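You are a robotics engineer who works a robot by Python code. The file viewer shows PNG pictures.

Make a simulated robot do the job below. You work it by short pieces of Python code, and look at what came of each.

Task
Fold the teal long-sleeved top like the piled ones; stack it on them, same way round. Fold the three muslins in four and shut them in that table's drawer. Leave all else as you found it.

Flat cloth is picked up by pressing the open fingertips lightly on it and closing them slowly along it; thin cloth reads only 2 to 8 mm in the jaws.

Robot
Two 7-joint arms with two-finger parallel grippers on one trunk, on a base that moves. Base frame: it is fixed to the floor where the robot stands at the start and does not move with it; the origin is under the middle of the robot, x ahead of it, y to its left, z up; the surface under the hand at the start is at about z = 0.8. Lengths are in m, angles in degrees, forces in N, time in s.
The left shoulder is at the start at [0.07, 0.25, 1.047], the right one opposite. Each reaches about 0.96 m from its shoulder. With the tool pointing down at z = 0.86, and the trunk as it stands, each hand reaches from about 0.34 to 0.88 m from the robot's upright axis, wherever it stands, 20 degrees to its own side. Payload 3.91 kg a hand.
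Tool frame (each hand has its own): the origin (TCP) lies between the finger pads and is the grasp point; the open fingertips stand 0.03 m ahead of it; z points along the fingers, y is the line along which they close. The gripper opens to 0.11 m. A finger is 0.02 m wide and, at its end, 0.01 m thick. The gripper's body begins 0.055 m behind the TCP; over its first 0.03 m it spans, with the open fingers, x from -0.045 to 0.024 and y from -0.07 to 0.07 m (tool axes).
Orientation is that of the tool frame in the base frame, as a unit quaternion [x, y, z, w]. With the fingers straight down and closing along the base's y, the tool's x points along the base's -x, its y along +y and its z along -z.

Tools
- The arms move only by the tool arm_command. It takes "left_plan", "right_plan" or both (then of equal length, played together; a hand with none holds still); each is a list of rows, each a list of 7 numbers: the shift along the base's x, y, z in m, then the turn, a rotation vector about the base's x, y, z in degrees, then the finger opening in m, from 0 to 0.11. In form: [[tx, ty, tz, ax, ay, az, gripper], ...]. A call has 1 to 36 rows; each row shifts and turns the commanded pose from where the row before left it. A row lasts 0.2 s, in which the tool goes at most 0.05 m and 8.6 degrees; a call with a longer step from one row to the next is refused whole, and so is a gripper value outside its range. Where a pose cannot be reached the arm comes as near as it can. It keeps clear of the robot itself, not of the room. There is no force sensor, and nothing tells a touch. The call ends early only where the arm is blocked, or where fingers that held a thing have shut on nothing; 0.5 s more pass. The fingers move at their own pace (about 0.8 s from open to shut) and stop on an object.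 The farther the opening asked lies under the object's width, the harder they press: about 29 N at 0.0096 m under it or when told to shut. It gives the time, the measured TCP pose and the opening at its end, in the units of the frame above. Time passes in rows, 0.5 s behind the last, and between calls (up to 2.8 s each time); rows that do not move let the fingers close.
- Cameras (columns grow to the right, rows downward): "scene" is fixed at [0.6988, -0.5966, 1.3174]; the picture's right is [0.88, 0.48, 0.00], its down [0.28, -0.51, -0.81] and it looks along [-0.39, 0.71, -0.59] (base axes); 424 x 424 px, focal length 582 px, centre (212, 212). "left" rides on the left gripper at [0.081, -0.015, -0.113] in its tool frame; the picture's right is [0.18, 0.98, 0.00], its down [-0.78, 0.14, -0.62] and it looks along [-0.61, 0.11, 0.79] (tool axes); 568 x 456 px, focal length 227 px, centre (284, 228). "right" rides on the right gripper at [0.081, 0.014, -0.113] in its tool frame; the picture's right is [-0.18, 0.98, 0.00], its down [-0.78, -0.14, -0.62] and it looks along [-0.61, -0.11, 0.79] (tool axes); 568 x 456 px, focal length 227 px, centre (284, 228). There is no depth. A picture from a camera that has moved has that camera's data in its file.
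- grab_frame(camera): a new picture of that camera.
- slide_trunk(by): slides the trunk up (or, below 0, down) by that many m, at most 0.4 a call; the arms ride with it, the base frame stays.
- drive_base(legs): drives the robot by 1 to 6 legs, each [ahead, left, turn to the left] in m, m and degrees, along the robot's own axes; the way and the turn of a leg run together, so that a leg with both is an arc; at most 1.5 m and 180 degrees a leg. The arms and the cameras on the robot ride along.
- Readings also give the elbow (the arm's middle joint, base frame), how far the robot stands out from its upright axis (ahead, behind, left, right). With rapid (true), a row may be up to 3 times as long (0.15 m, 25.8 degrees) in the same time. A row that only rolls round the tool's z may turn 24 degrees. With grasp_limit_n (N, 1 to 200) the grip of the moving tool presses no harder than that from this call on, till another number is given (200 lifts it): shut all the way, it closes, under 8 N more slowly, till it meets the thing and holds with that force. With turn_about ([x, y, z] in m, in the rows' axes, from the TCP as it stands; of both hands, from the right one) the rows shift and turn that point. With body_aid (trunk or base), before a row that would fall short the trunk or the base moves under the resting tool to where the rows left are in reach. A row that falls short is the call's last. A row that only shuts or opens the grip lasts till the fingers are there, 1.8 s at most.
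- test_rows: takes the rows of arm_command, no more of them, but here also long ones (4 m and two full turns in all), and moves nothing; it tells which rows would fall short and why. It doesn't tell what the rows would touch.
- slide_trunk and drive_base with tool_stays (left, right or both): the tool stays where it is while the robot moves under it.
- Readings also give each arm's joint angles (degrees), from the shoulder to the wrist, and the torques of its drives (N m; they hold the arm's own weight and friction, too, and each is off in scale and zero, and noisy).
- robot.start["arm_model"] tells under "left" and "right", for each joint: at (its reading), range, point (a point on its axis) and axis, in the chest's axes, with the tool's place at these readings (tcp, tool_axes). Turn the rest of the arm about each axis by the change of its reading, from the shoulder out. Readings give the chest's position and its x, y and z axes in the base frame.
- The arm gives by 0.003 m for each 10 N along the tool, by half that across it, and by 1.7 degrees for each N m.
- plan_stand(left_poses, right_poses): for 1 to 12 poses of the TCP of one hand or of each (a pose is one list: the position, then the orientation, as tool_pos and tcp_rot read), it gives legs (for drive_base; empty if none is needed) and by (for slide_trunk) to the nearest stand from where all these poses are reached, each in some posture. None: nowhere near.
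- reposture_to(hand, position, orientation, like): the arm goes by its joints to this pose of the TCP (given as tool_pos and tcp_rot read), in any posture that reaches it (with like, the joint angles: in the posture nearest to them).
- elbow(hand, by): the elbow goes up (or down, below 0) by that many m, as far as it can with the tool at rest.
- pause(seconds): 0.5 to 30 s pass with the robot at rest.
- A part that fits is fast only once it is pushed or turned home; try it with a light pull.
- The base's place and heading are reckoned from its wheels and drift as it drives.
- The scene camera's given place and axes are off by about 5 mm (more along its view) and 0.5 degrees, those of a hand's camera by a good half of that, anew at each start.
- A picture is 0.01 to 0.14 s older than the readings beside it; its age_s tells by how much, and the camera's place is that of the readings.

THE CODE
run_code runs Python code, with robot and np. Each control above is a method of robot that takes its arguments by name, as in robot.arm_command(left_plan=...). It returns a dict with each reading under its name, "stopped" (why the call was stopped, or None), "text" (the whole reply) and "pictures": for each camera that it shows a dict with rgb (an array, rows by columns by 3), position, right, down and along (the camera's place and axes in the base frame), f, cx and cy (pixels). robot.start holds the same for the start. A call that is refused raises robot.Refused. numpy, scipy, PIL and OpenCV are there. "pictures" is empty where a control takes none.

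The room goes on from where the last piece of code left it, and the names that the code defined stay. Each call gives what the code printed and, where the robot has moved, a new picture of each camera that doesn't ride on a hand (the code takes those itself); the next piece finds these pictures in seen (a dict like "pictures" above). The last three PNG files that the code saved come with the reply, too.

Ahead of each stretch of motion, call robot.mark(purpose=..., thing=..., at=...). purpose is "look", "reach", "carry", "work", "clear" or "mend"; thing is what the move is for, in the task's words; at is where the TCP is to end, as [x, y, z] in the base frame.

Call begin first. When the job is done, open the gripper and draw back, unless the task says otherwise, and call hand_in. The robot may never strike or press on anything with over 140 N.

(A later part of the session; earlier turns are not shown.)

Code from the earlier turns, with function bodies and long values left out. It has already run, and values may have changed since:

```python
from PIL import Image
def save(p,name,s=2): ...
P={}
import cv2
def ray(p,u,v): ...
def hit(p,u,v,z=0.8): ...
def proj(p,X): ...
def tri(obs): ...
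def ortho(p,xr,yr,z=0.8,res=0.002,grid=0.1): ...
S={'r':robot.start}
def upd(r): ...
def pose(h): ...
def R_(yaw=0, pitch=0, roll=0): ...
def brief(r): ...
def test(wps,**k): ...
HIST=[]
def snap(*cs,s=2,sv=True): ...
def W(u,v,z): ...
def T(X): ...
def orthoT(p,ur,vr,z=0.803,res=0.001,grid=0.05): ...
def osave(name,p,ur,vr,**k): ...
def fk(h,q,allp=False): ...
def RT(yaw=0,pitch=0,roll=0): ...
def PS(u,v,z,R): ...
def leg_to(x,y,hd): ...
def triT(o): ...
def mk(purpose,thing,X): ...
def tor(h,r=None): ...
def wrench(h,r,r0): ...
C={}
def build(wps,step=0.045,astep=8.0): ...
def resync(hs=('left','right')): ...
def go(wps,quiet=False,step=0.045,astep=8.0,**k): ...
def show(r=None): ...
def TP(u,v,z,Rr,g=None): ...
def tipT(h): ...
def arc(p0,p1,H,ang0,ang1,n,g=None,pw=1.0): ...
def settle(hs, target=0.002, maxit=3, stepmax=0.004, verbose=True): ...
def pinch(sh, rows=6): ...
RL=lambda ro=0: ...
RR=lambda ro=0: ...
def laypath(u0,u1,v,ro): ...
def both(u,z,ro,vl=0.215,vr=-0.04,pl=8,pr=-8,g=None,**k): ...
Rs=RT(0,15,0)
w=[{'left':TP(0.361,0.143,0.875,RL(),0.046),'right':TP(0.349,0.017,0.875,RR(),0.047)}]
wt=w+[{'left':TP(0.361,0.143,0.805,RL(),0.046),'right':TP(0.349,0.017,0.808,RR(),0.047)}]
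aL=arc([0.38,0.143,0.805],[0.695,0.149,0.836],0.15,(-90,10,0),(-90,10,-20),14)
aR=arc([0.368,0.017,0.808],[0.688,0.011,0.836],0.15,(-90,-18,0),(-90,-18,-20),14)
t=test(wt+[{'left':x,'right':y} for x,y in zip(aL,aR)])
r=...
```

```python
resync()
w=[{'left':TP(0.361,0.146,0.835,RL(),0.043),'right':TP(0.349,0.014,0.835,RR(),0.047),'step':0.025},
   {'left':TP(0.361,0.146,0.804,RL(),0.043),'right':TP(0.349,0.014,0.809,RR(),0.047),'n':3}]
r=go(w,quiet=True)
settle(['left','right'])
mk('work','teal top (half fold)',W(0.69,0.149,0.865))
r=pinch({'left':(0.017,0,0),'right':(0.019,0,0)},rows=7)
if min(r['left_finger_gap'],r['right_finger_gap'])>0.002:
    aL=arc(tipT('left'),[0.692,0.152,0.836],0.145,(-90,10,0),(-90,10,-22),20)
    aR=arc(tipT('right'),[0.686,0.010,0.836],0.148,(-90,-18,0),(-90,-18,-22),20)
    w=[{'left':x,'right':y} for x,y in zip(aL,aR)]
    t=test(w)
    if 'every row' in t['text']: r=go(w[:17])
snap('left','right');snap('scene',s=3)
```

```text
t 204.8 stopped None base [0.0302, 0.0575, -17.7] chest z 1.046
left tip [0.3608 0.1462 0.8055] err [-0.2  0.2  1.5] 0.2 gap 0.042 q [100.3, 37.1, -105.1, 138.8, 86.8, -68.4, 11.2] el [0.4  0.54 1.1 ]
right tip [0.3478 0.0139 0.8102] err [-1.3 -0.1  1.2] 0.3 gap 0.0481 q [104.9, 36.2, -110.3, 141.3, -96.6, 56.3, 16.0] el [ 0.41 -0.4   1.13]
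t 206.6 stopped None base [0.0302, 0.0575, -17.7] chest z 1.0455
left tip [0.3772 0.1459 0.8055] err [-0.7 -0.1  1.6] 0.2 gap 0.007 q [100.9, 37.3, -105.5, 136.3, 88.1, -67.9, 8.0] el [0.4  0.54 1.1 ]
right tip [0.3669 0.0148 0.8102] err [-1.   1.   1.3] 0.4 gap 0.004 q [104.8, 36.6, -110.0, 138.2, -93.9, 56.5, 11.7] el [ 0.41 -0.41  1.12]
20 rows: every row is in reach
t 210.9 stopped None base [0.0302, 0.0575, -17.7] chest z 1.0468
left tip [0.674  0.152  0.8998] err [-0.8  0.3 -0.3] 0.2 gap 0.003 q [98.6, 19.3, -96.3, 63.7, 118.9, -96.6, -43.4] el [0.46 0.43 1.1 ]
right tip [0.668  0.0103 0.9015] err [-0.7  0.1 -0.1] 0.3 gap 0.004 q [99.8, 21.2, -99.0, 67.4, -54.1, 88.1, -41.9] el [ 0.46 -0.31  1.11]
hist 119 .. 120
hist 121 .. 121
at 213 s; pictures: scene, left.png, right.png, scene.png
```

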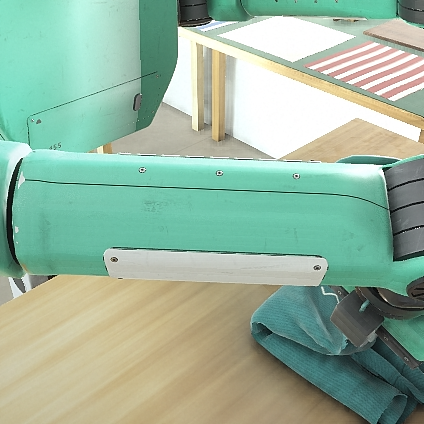

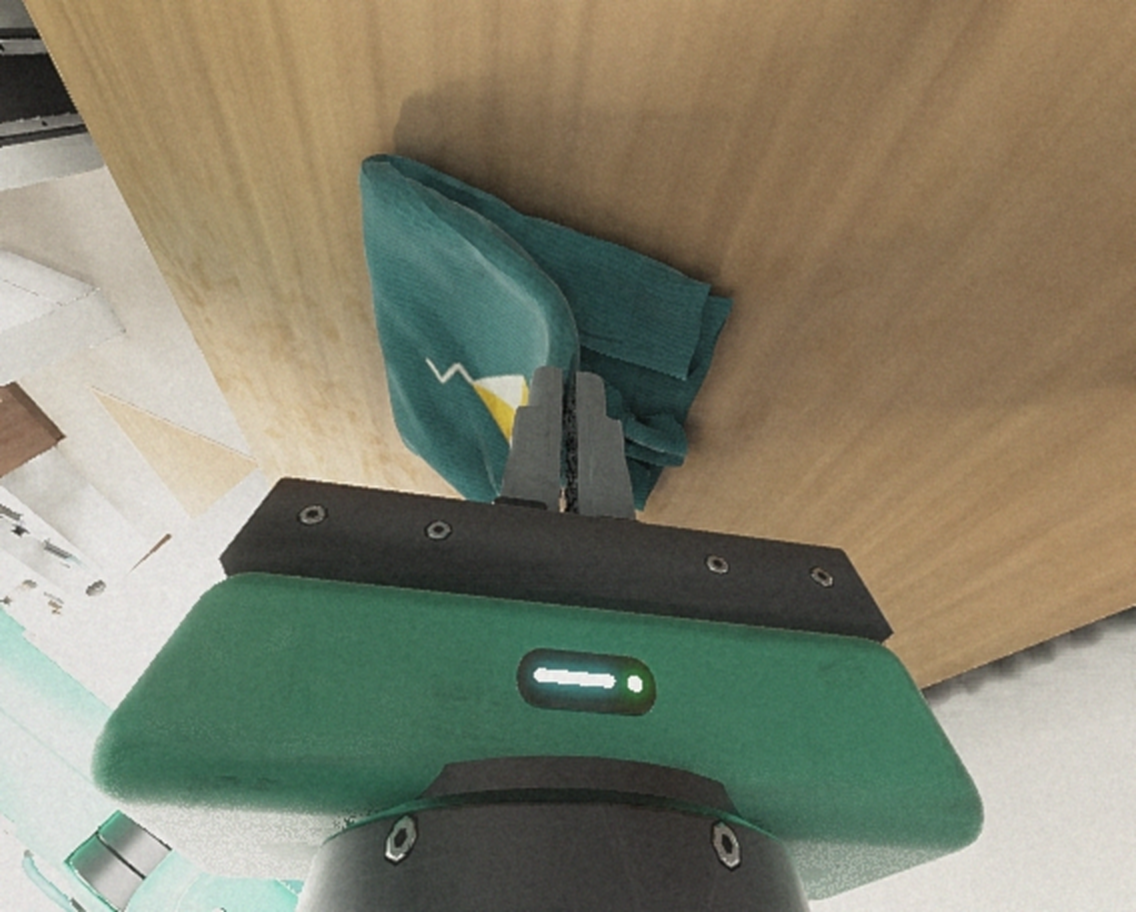

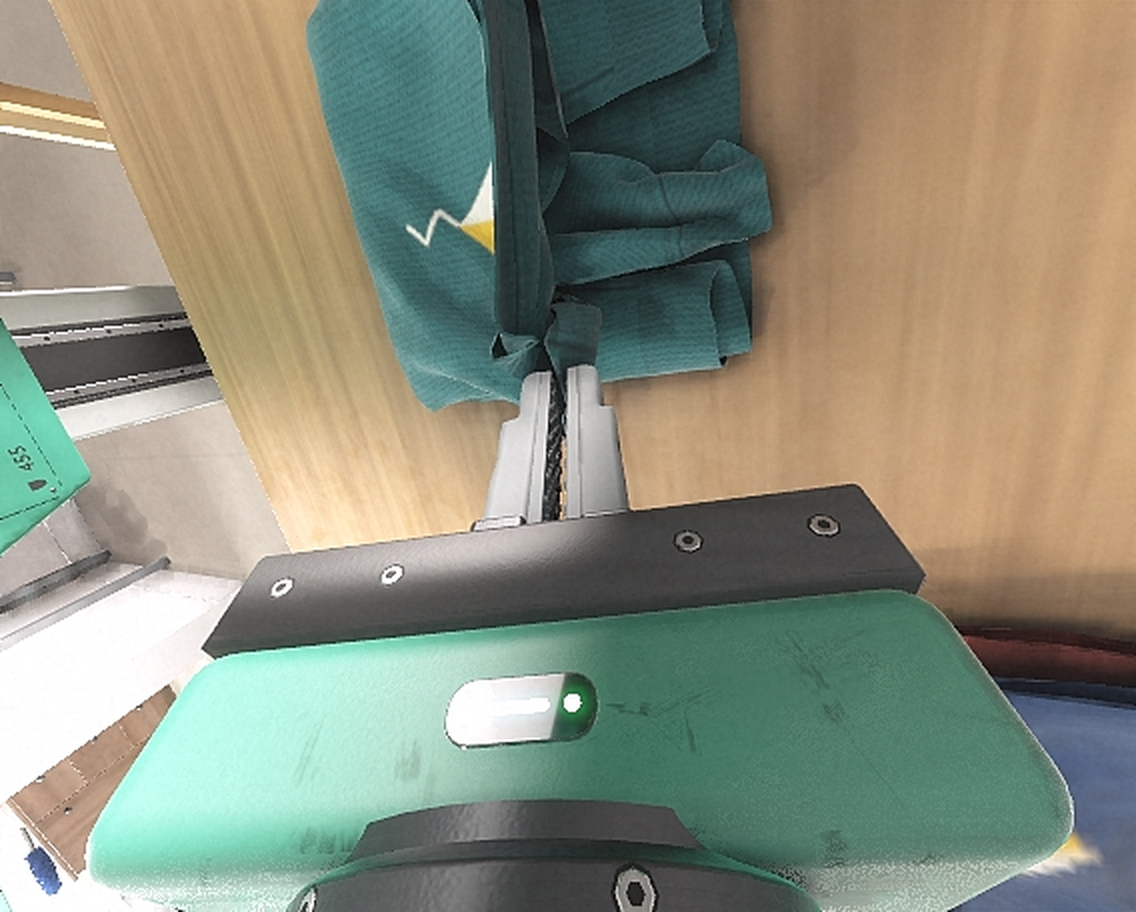

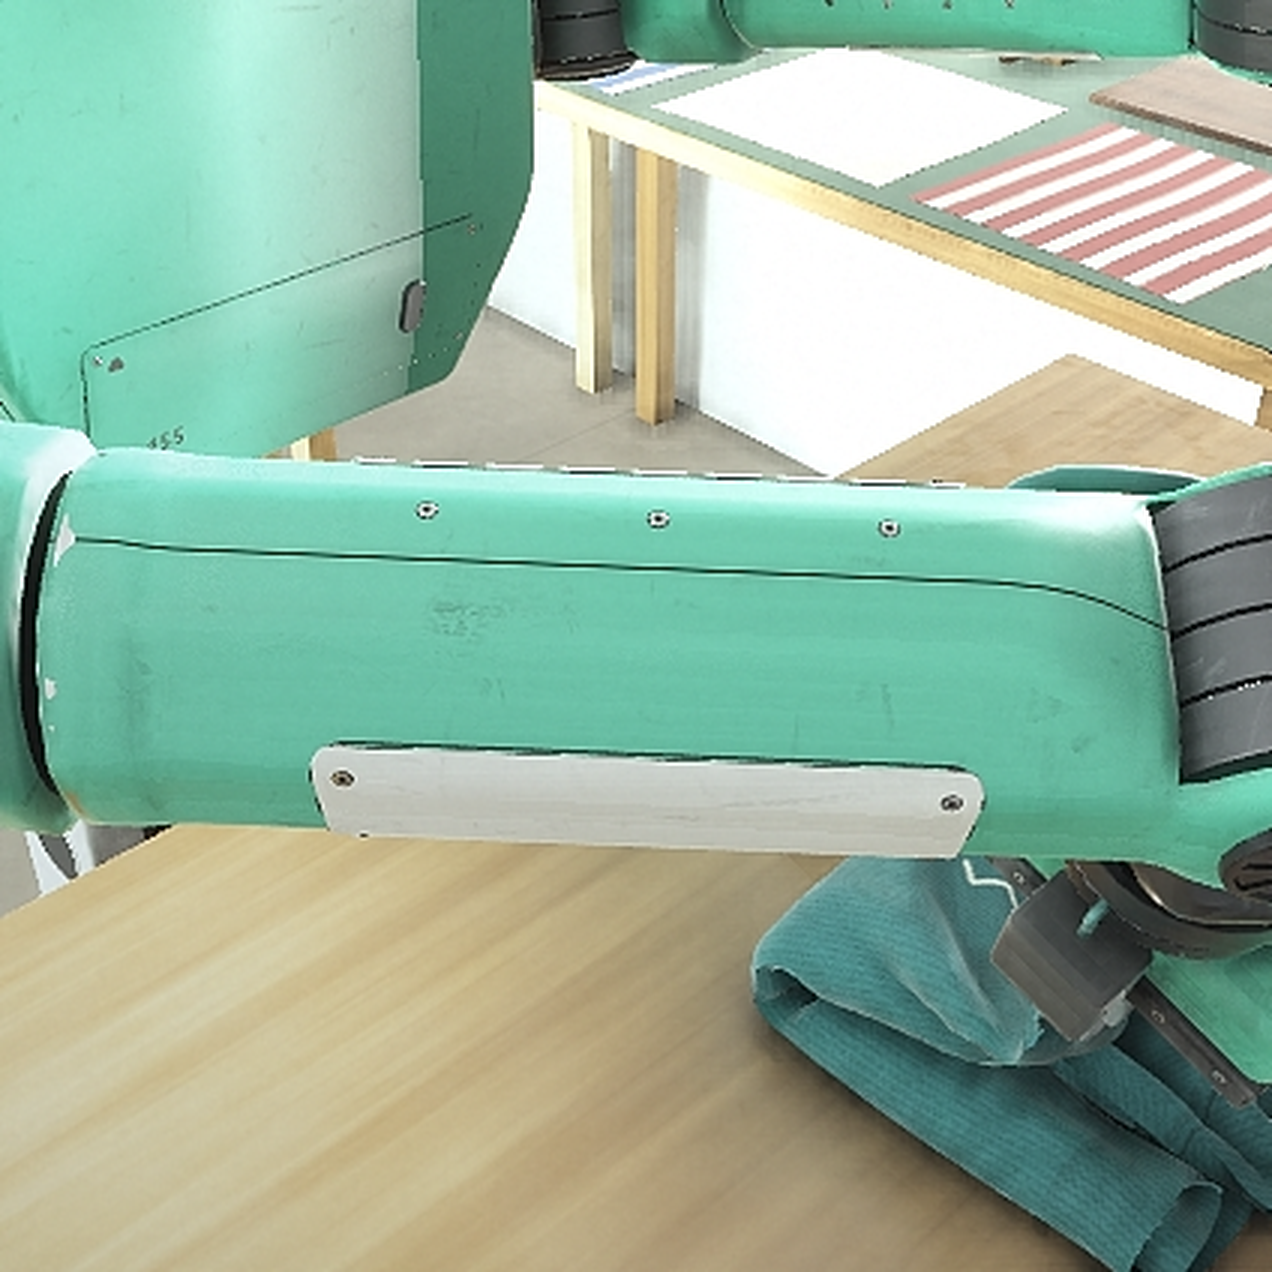

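```python
w=[{'left':TP(0.69,0.153,0.865,RL(-21)),'right':TP(0.686,0.009,0.865,RR(-21)),'step':0.02},
   {'left':TP(0.702,0.154,0.828,RL(-24)),'right':TP(0.698,0.008,0.832,RR(-24)),'step':0.015},
   {'left':TP(0.704,0.154,0.832,RL(-24),0.026),'right':TP(0.70,0.008,0.836,RR(-24),0.026),'n':3},
   {'left':TP(0.72,0.162,0.885,RL(-14),0.03),'right':TP(0.716,-0.002,0.885,RR(-14),0.03),'step':0.025},
   {'left':TP(0.69,0.20,0.95,RT(0,10,-18),0.06),'right':TP(0.69,-0.04,0.95,RT(0,10,18),0.06)}]
t=test(w)
if 'every row' in t['text']:
    r=go(w[:2],quiet=True)
    mk('clear','teal top',w[-1]['left'][0])
    r=go(w[2:])
    snap('left','right');snap('scene',s=3)
    a=orthoT(P['left'],(0.48,0.78),(-0.05,0.22),z=0.825,res=0.0004); b=orthoT(P['right'],(0.48,0.78),(-0.05,0.22),z=0.825,res=0.0004)
    Image.fromarray(np.hstack([a,b])).save('b.png')
```

```text
25 rows: every row is in reach
t 222.3 stopped None base [0.0302, 0.0575, -17.7] chest z 1.0452
left tip [0.6901 0.2003 0.9503] err [0.1 0.3 0.3] 0.2 gap 0.0597 q [112.6, 35.5, -106.8, 88.0, 112.3, -67.4, 49.6] el [0.39 0.53 1.17]
right tip [ 0.6897 -0.0404  0.9495] err [-0.4 -0.4 -0.5] 0.2 gap 0.0604 q [102.9, 34.8, -92.3, 88.3, -77.7, 74.7, -124.4] el [ 0.41 -0.39  1.12]
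hist 122 .. 123
hist 124 .. 124
at 222 s; pictures: scene, right.png, scene.png, b.png
```

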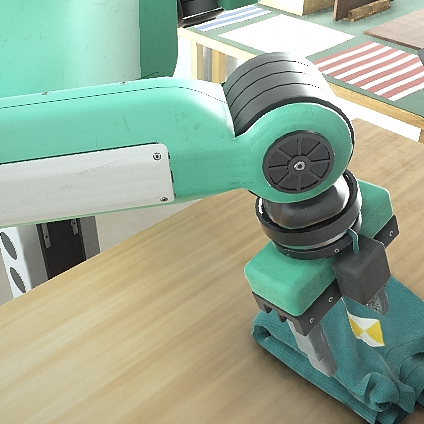

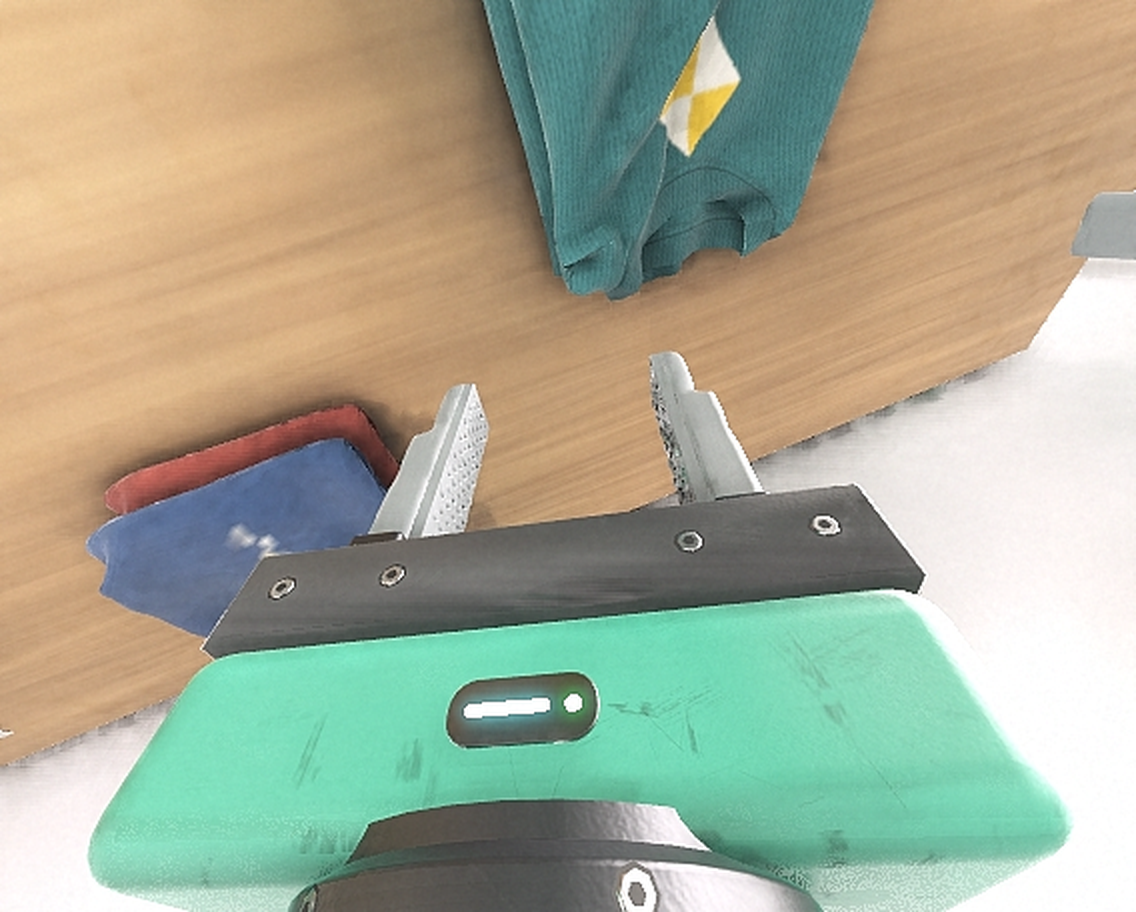

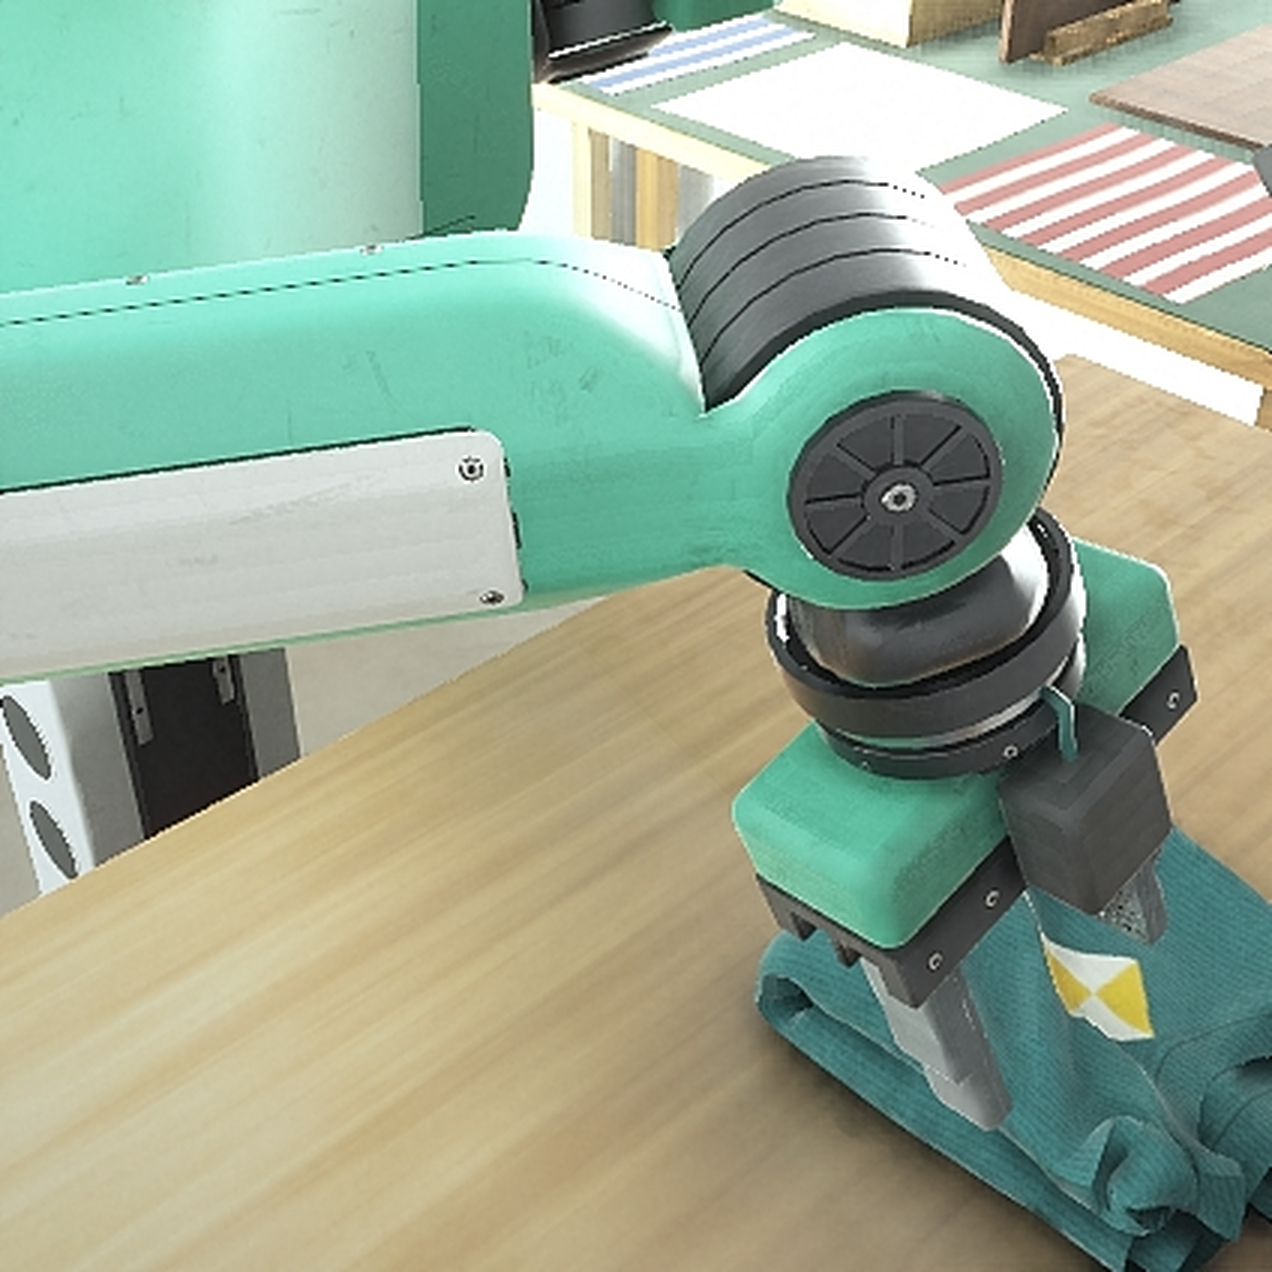

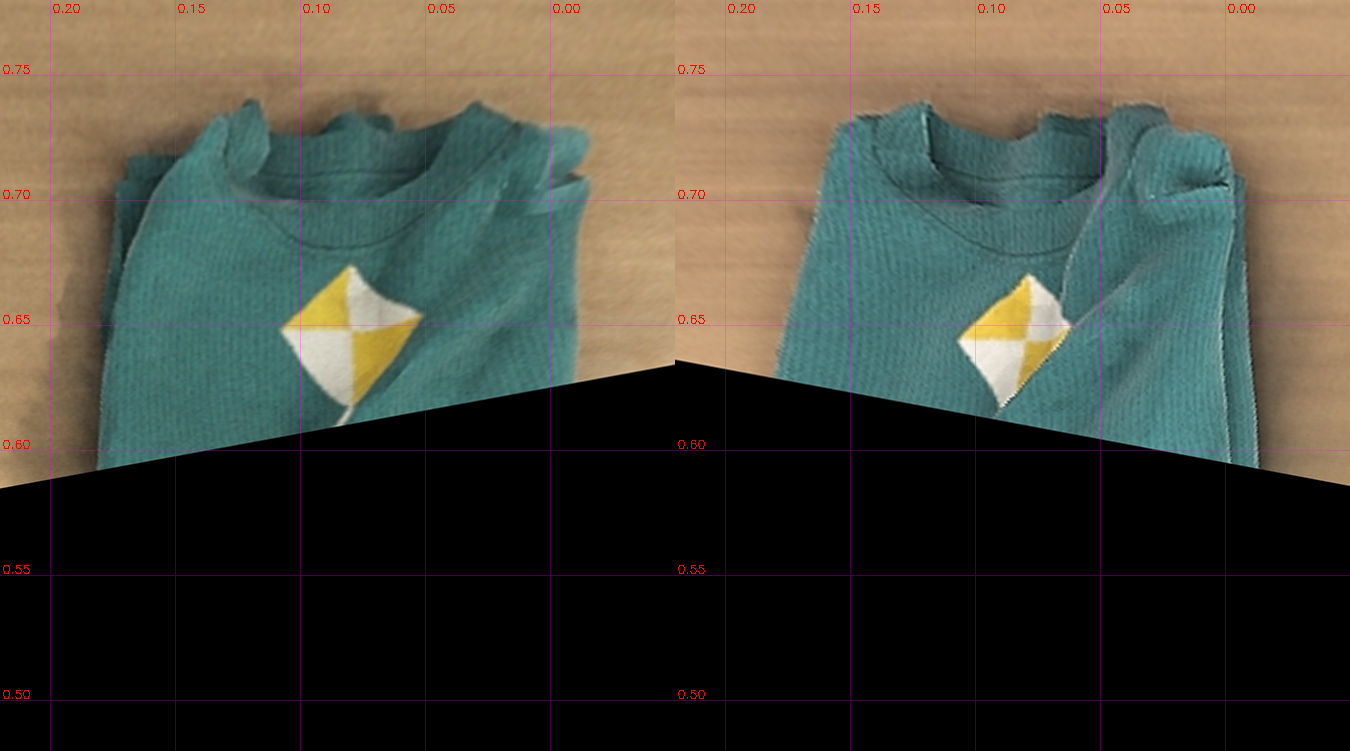

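```python
ims=[]
for i in [115,51,72,30]:
    ims.append(orthoT(HIST[i][1],(-0.9,0.7),(-1.3,0.5),z=0.0,res=0.003,grid=0.2))
Image.fromarray(np.vstack([np.hstack(ims[:2]),np.hstack(ims[2:])])).save('a.png')
im=np.hstack([cv2.resize(HIST[74][1]['rgb'][180:456,0:200],None,fx=3,fy=3,interpolation=cv2.INTER_CUBIC),cv2.resize(HIST[61][1]['rgb'][100:376,0:240],None,fx=3,fy=3,interpolation=cv2.INTER_CUBIC)])
Image.fromarray(im).save('b.png')
Image.fromarray(cv2.resize(HIST[30][1]['rgb'][0:140,0:330],None,fx=4,fy=4,interpolation=cv2.INTER_CUBIC)).save('c.png')
```

```text
at 222 s; pictures: a.png, b.png, c.png
```

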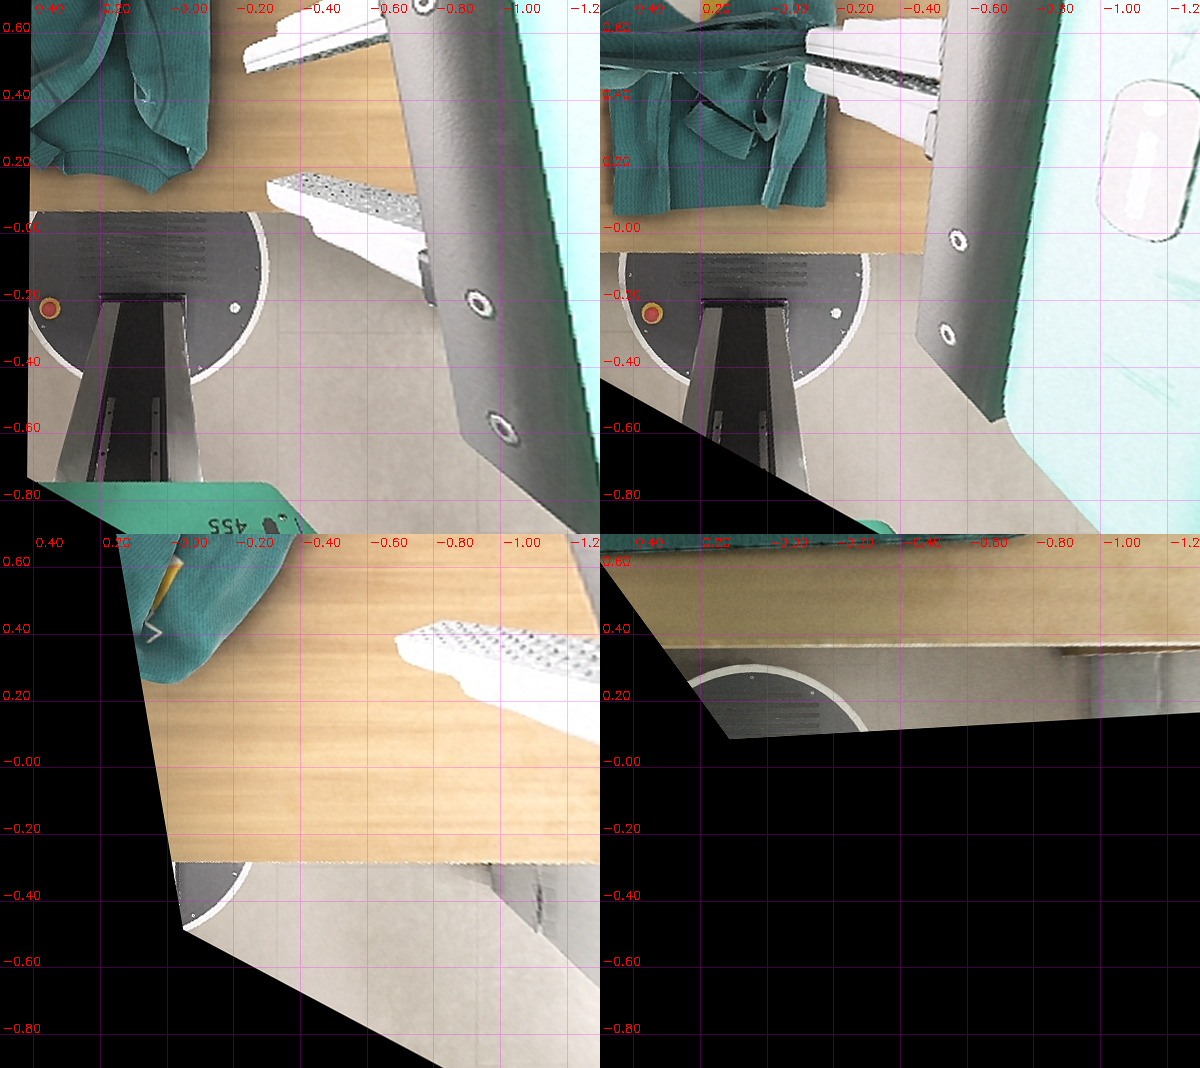

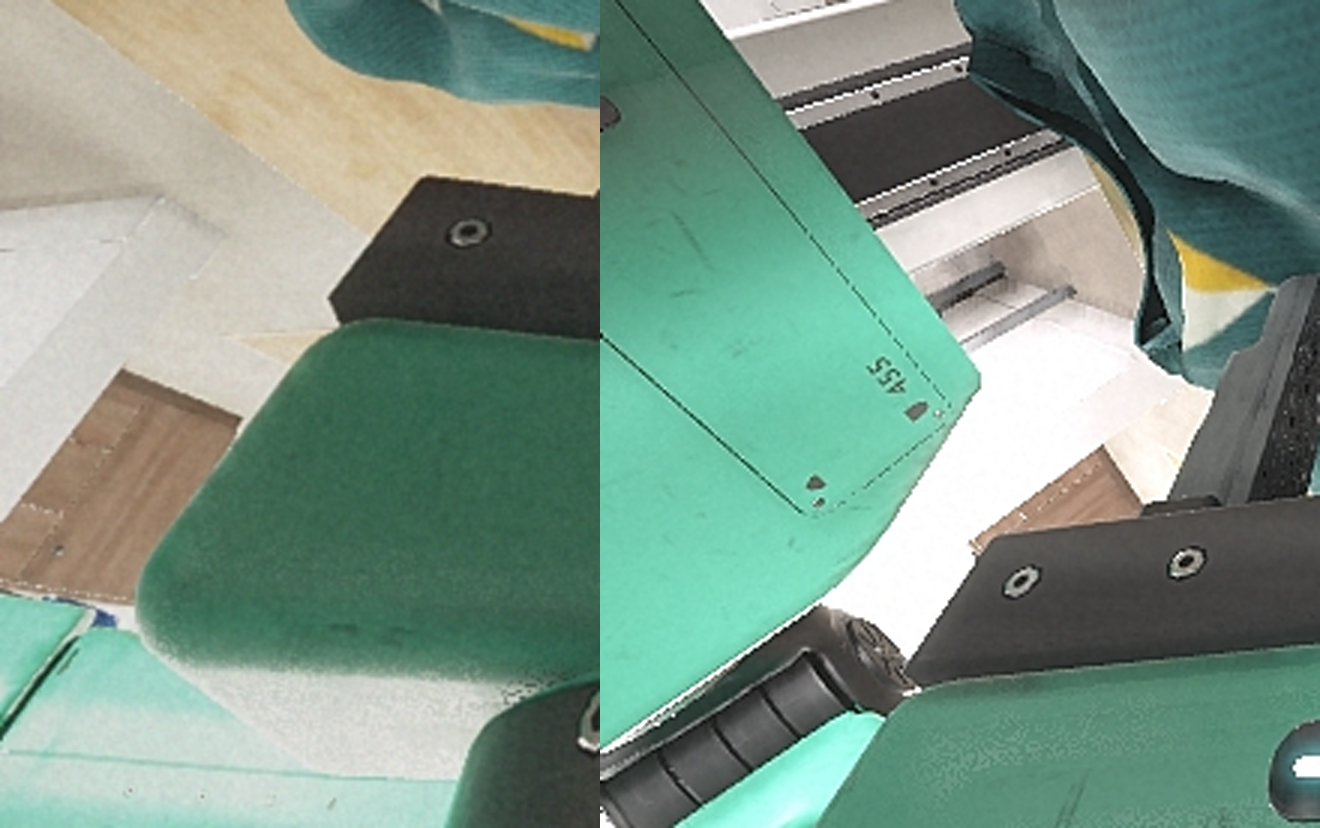

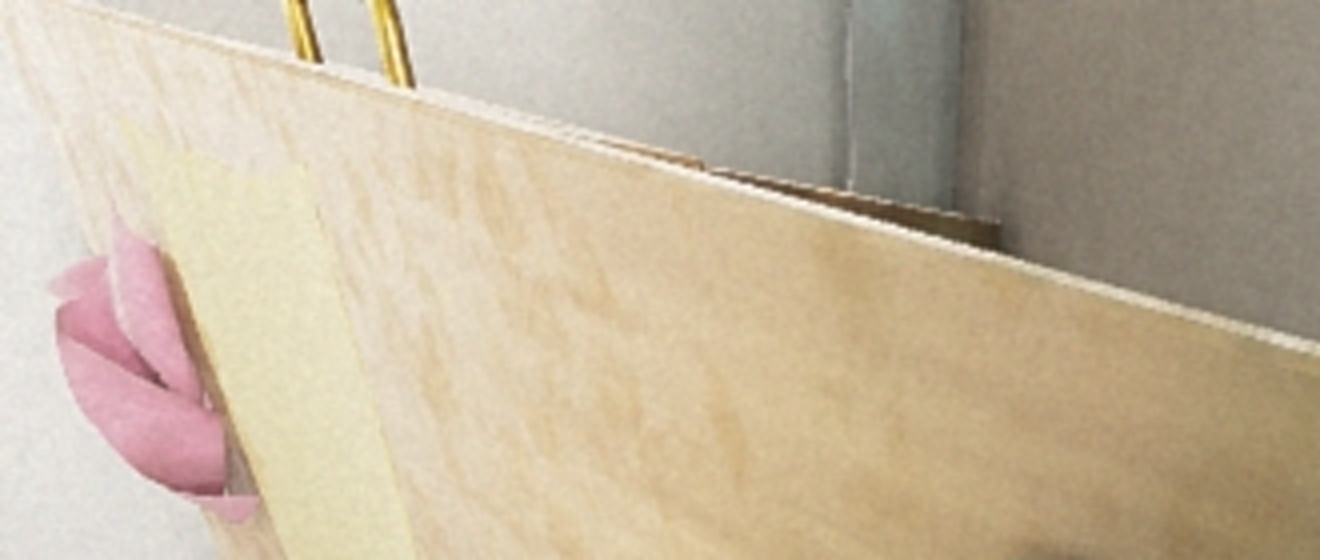

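```python
snap('scene','left','right')
show()
```

```text
hist 125 .. 127
t 222.3 stopped None base [0.0302, 0.0575, -17.7] chest z 1.0452
left tip [0.6901 0.2003 0.9503] err [0.1 0.3 0.3] 0.2 gap 0.0597 q [112.6, 35.5, -106.8, 88.0, 112.3, -67.4, 49.6] el [0.39 0.53 1.17]
right tip [ 0.6897 -0.0404  0.9495] err [-0.4 -0.4 -0.5] 0.2 gap 0.0604 q [102.9, 34.8, -92.3, 88.3, -77.7, 74.7, -124.4] el [ 0.41 -0.39  1.12]
at 222 s; pictures: scene.png, left.png, right.png
```

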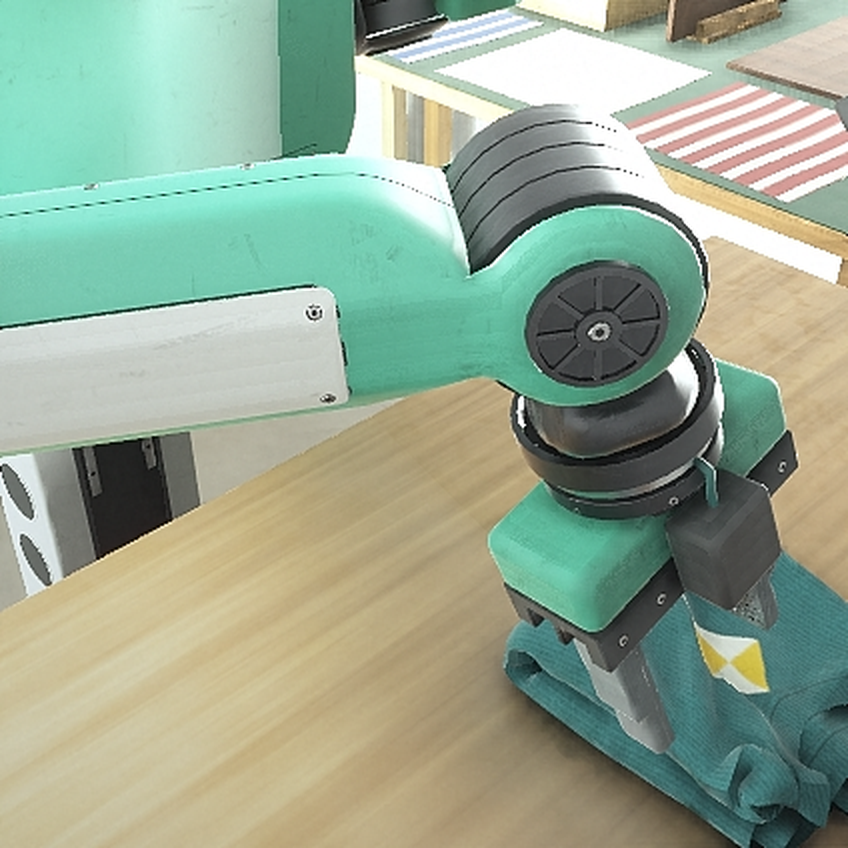

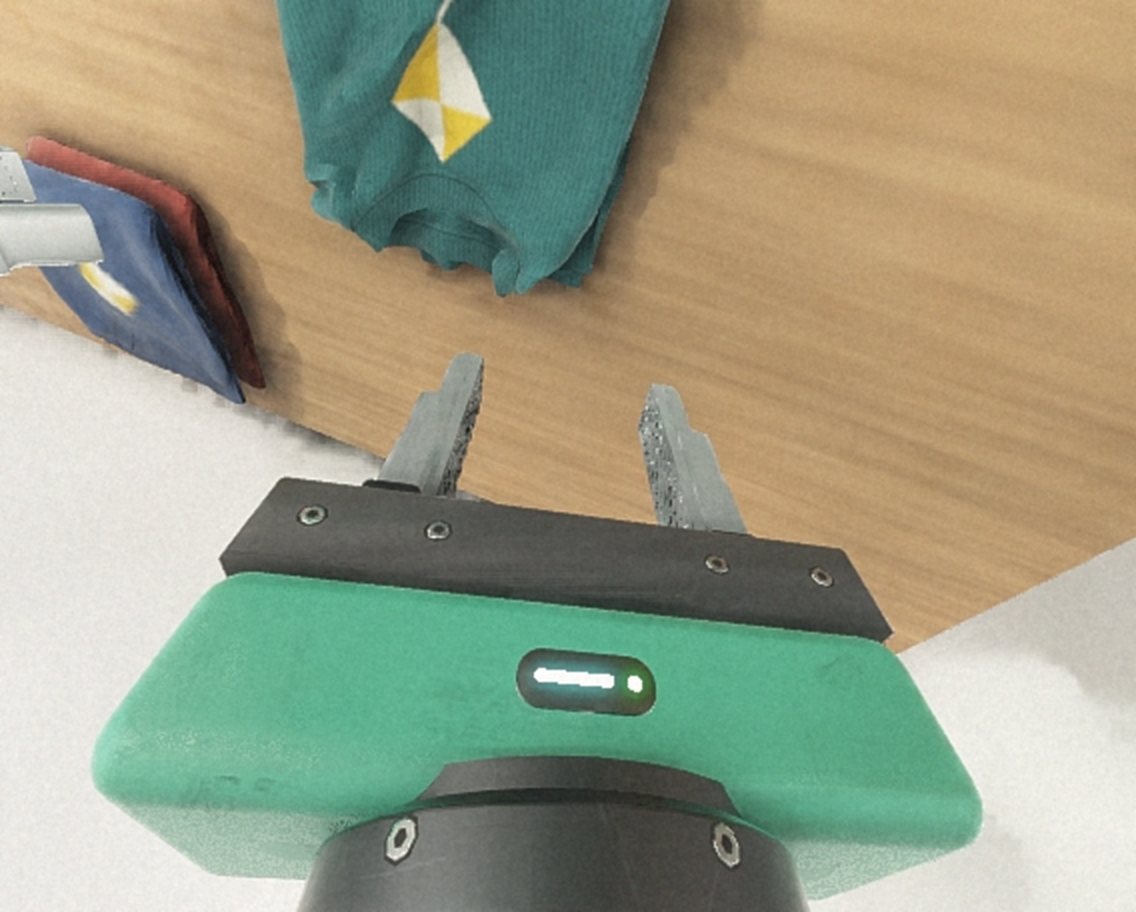

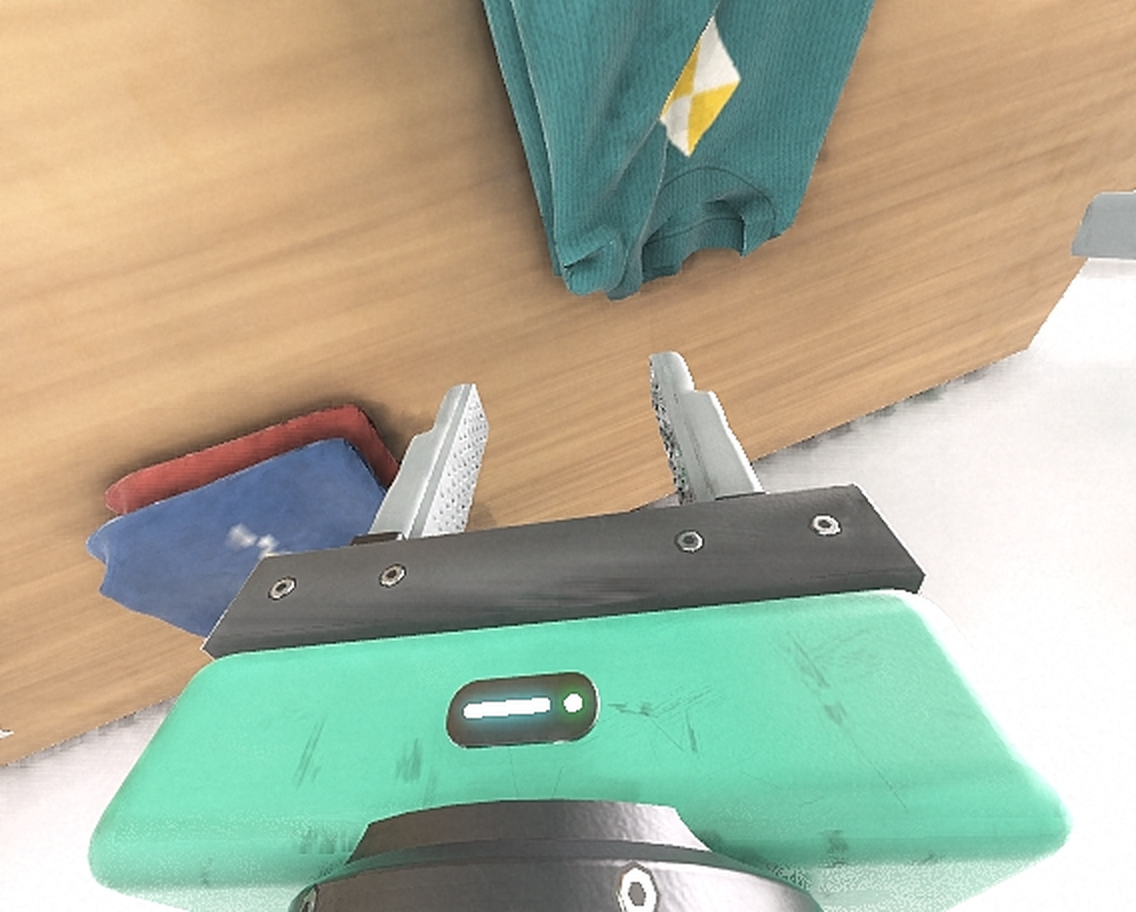

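```python
a=orthoT(P['left'],(0.48,0.80),(-0.08,0.26),z=0.83,res=0.0006,grid=0.025)
b=orthoT(P['right'],(0.48,0.80),(-0.08,0.26),z=0.83,res=0.0006,grid=0.025)
Image.fromarray(np.hstack([a,b])).save('o.png')
a=orthoT(P['left'],(0.48,0.80),(-0.08,0.26),z=0.806,res=0.0006,grid=0.025)
b=orthoT(P['right'],(0.48,0.80),(-0.08,0.26),z=0.806,res=0.0006,grid=0.025)
Image.fromarray(np.hstack([a,b])).save('o2.png')
print(T(P['left']['position']),T(P['right']['position']))
```

```text
[0.586474   0.22662211 1.0753    ] [ 0.58501193 -0.06594915  1.0746    ]
at 222 s; pictures: o.png, o2.png
```

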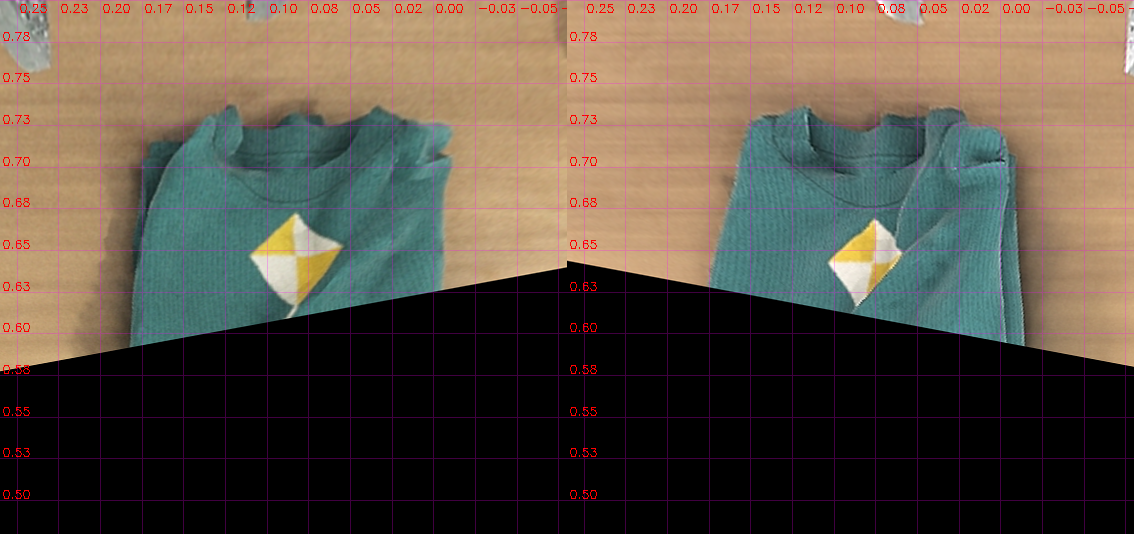

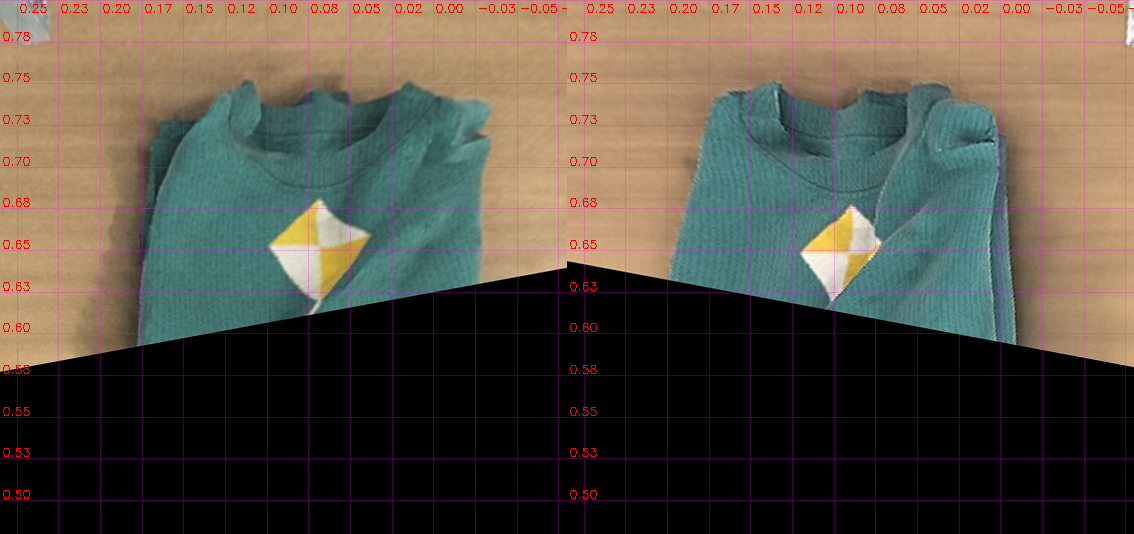

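```python
resync()
RLs=RT(0,12,-20); RRs=RT(0,12,20)
def sidez(g,zt,r=20): return zt+(g/2+0.01)*np.sin(np.radians(r))+0.002
wps=[{'left':TP(0.682,0.168,0.86,RLs,0.052),'right':TP(0.682,0.001,0.86,RRs,0.052)},
     {'left':TP(0.68,0.1615,sidez(0.048,0.803),RLs,0.048),'right':TP(0.68,0.0075,sidez(0.048,0.806),RRs,0.048),'n':3}]
test(wps)
mk('reach','teal top',TP(0.68,0.1615,0.817,RLs)[0])
r0=S['r']
go(wps)
snap('scene','left','right')
```

```text
6 rows: every row is in reach
t 224.1 stopped None base [0.0302, 0.0575, -17.7] chest z 1.0462
left tip [0.6799 0.1621 0.8163] err [ 0.   0.6 -0.3] 0.2 gap 0.0477 q [103.1, 33.3, -112.5, 93.4, 101.3, -51.1, 58.0] el [0.41 0.52 1.12]
right tip [0.68   0.008  0.8192] err [ 0.1  0.5 -0.4] 0.1 gap 0.0496 q [93.0, 31.9, -97.5, 92.6, -88.9, 60.7, -116.9] el [ 0.43 -0.38  1.06]
hist 128 .. 130
at 224 s; pictures: scene, scene.png, left.png, right.png
```

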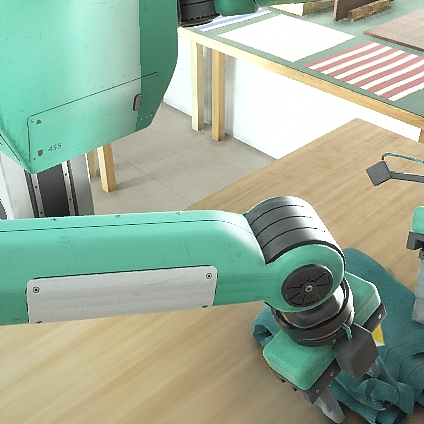

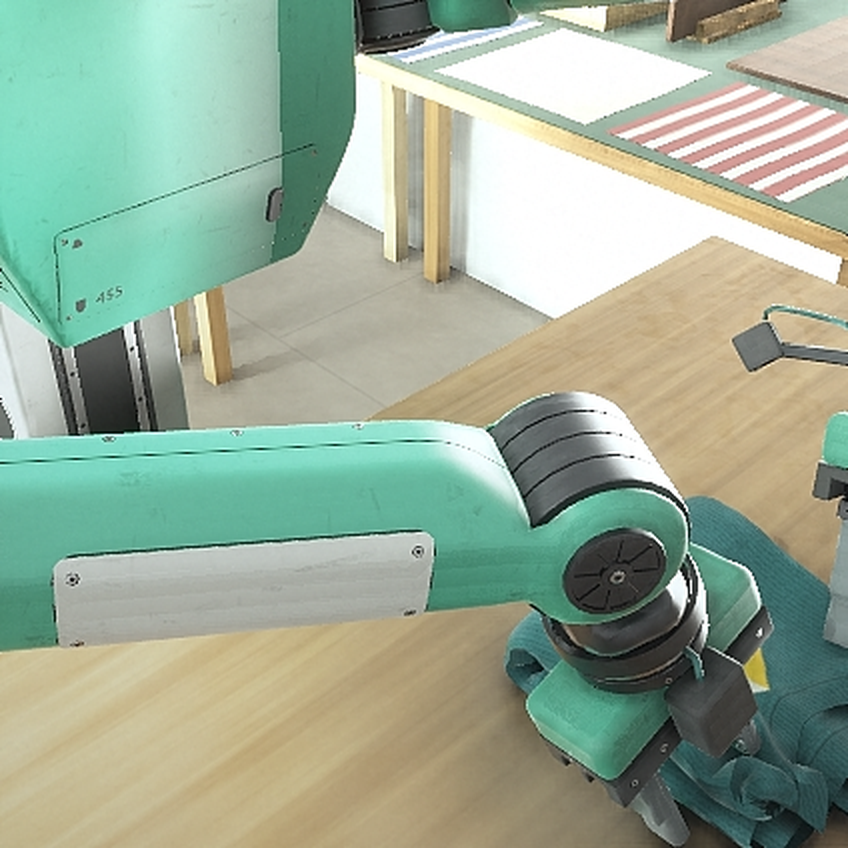

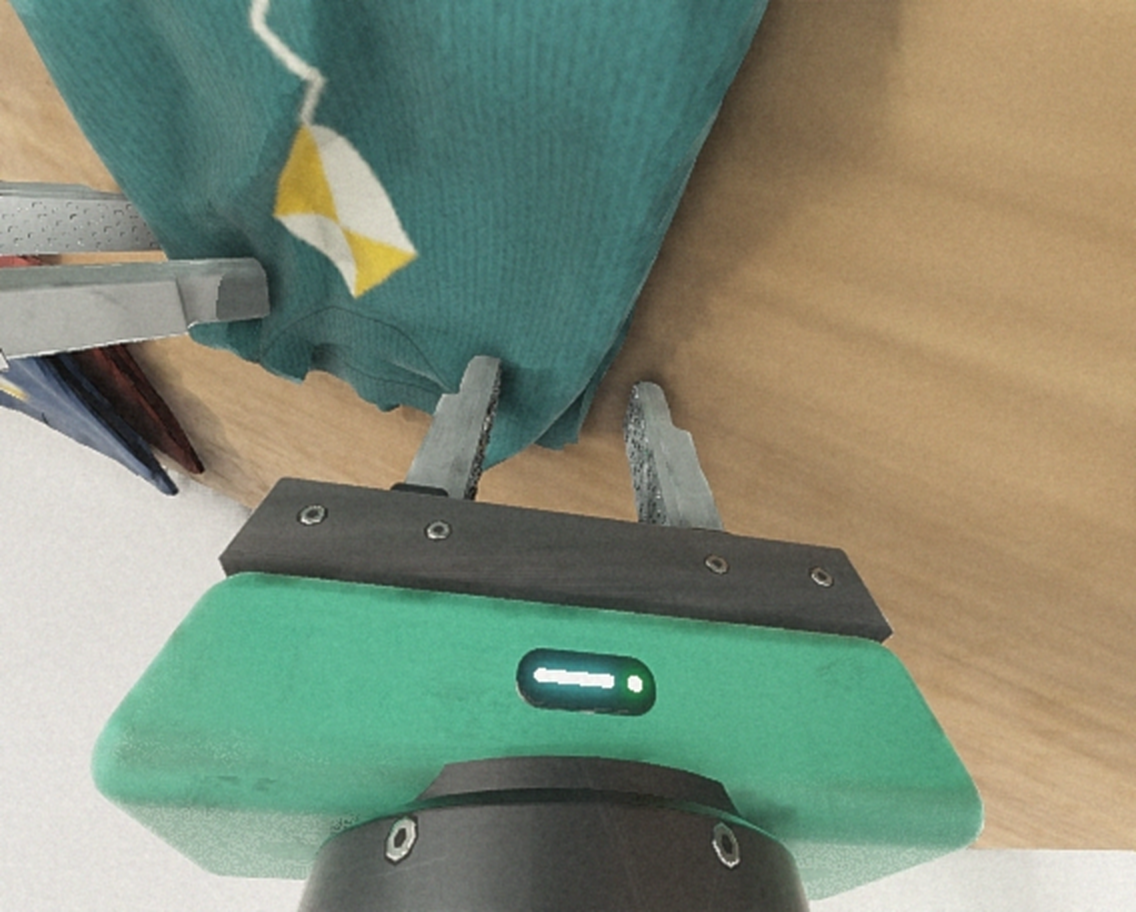

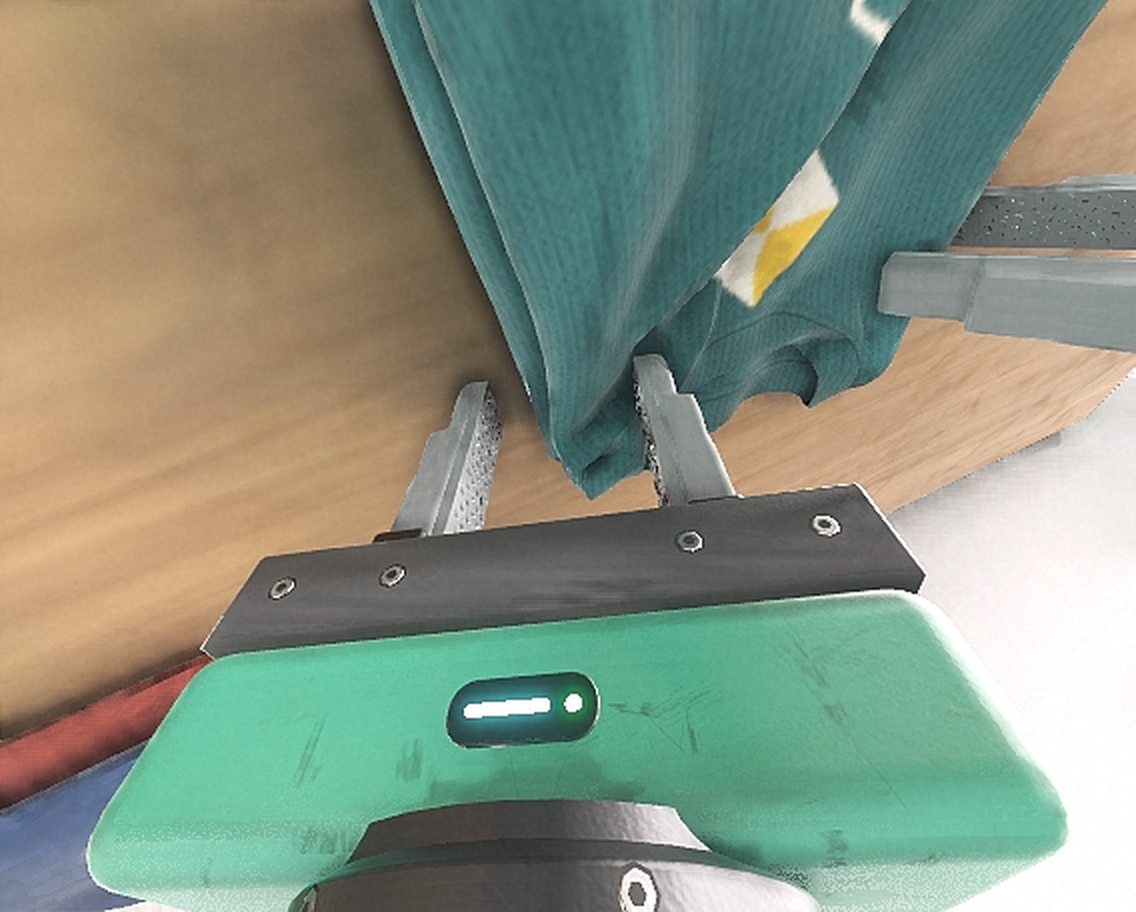

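```python
settle(['left','right'],target=0.0015,maxit=3,stepmax=0.003)
print([C[h][0][2] for h in C])
snap('left','right')
```

```text
t 225.5 stopped None base [0.0302, 0.0575, -17.7] chest z 1.0465
left tip [0.68   0.1616 0.814 ] err [-0.   0.2  2.4] 0.2 gap 0.0473 q [102.9, 33.2, -112.6, 93.3, 100.9, -50.9, 58.1] el [0.42 0.52 1.12]
right tip [0.6795 0.0078 0.8183] err [-0.5  0.3  1.2] 0.1 gap 0.0492 q [92.9, 32.0, -97.5, 92.5, -88.9, 60.6, -117.0] el [ 0.43 -0.38  1.06]
[np.float64(0.8392034273465429), np.float64(0.844703427346543)]
hist 131 .. 132
at 227 s; pictures: scene, left.png, right.png
```

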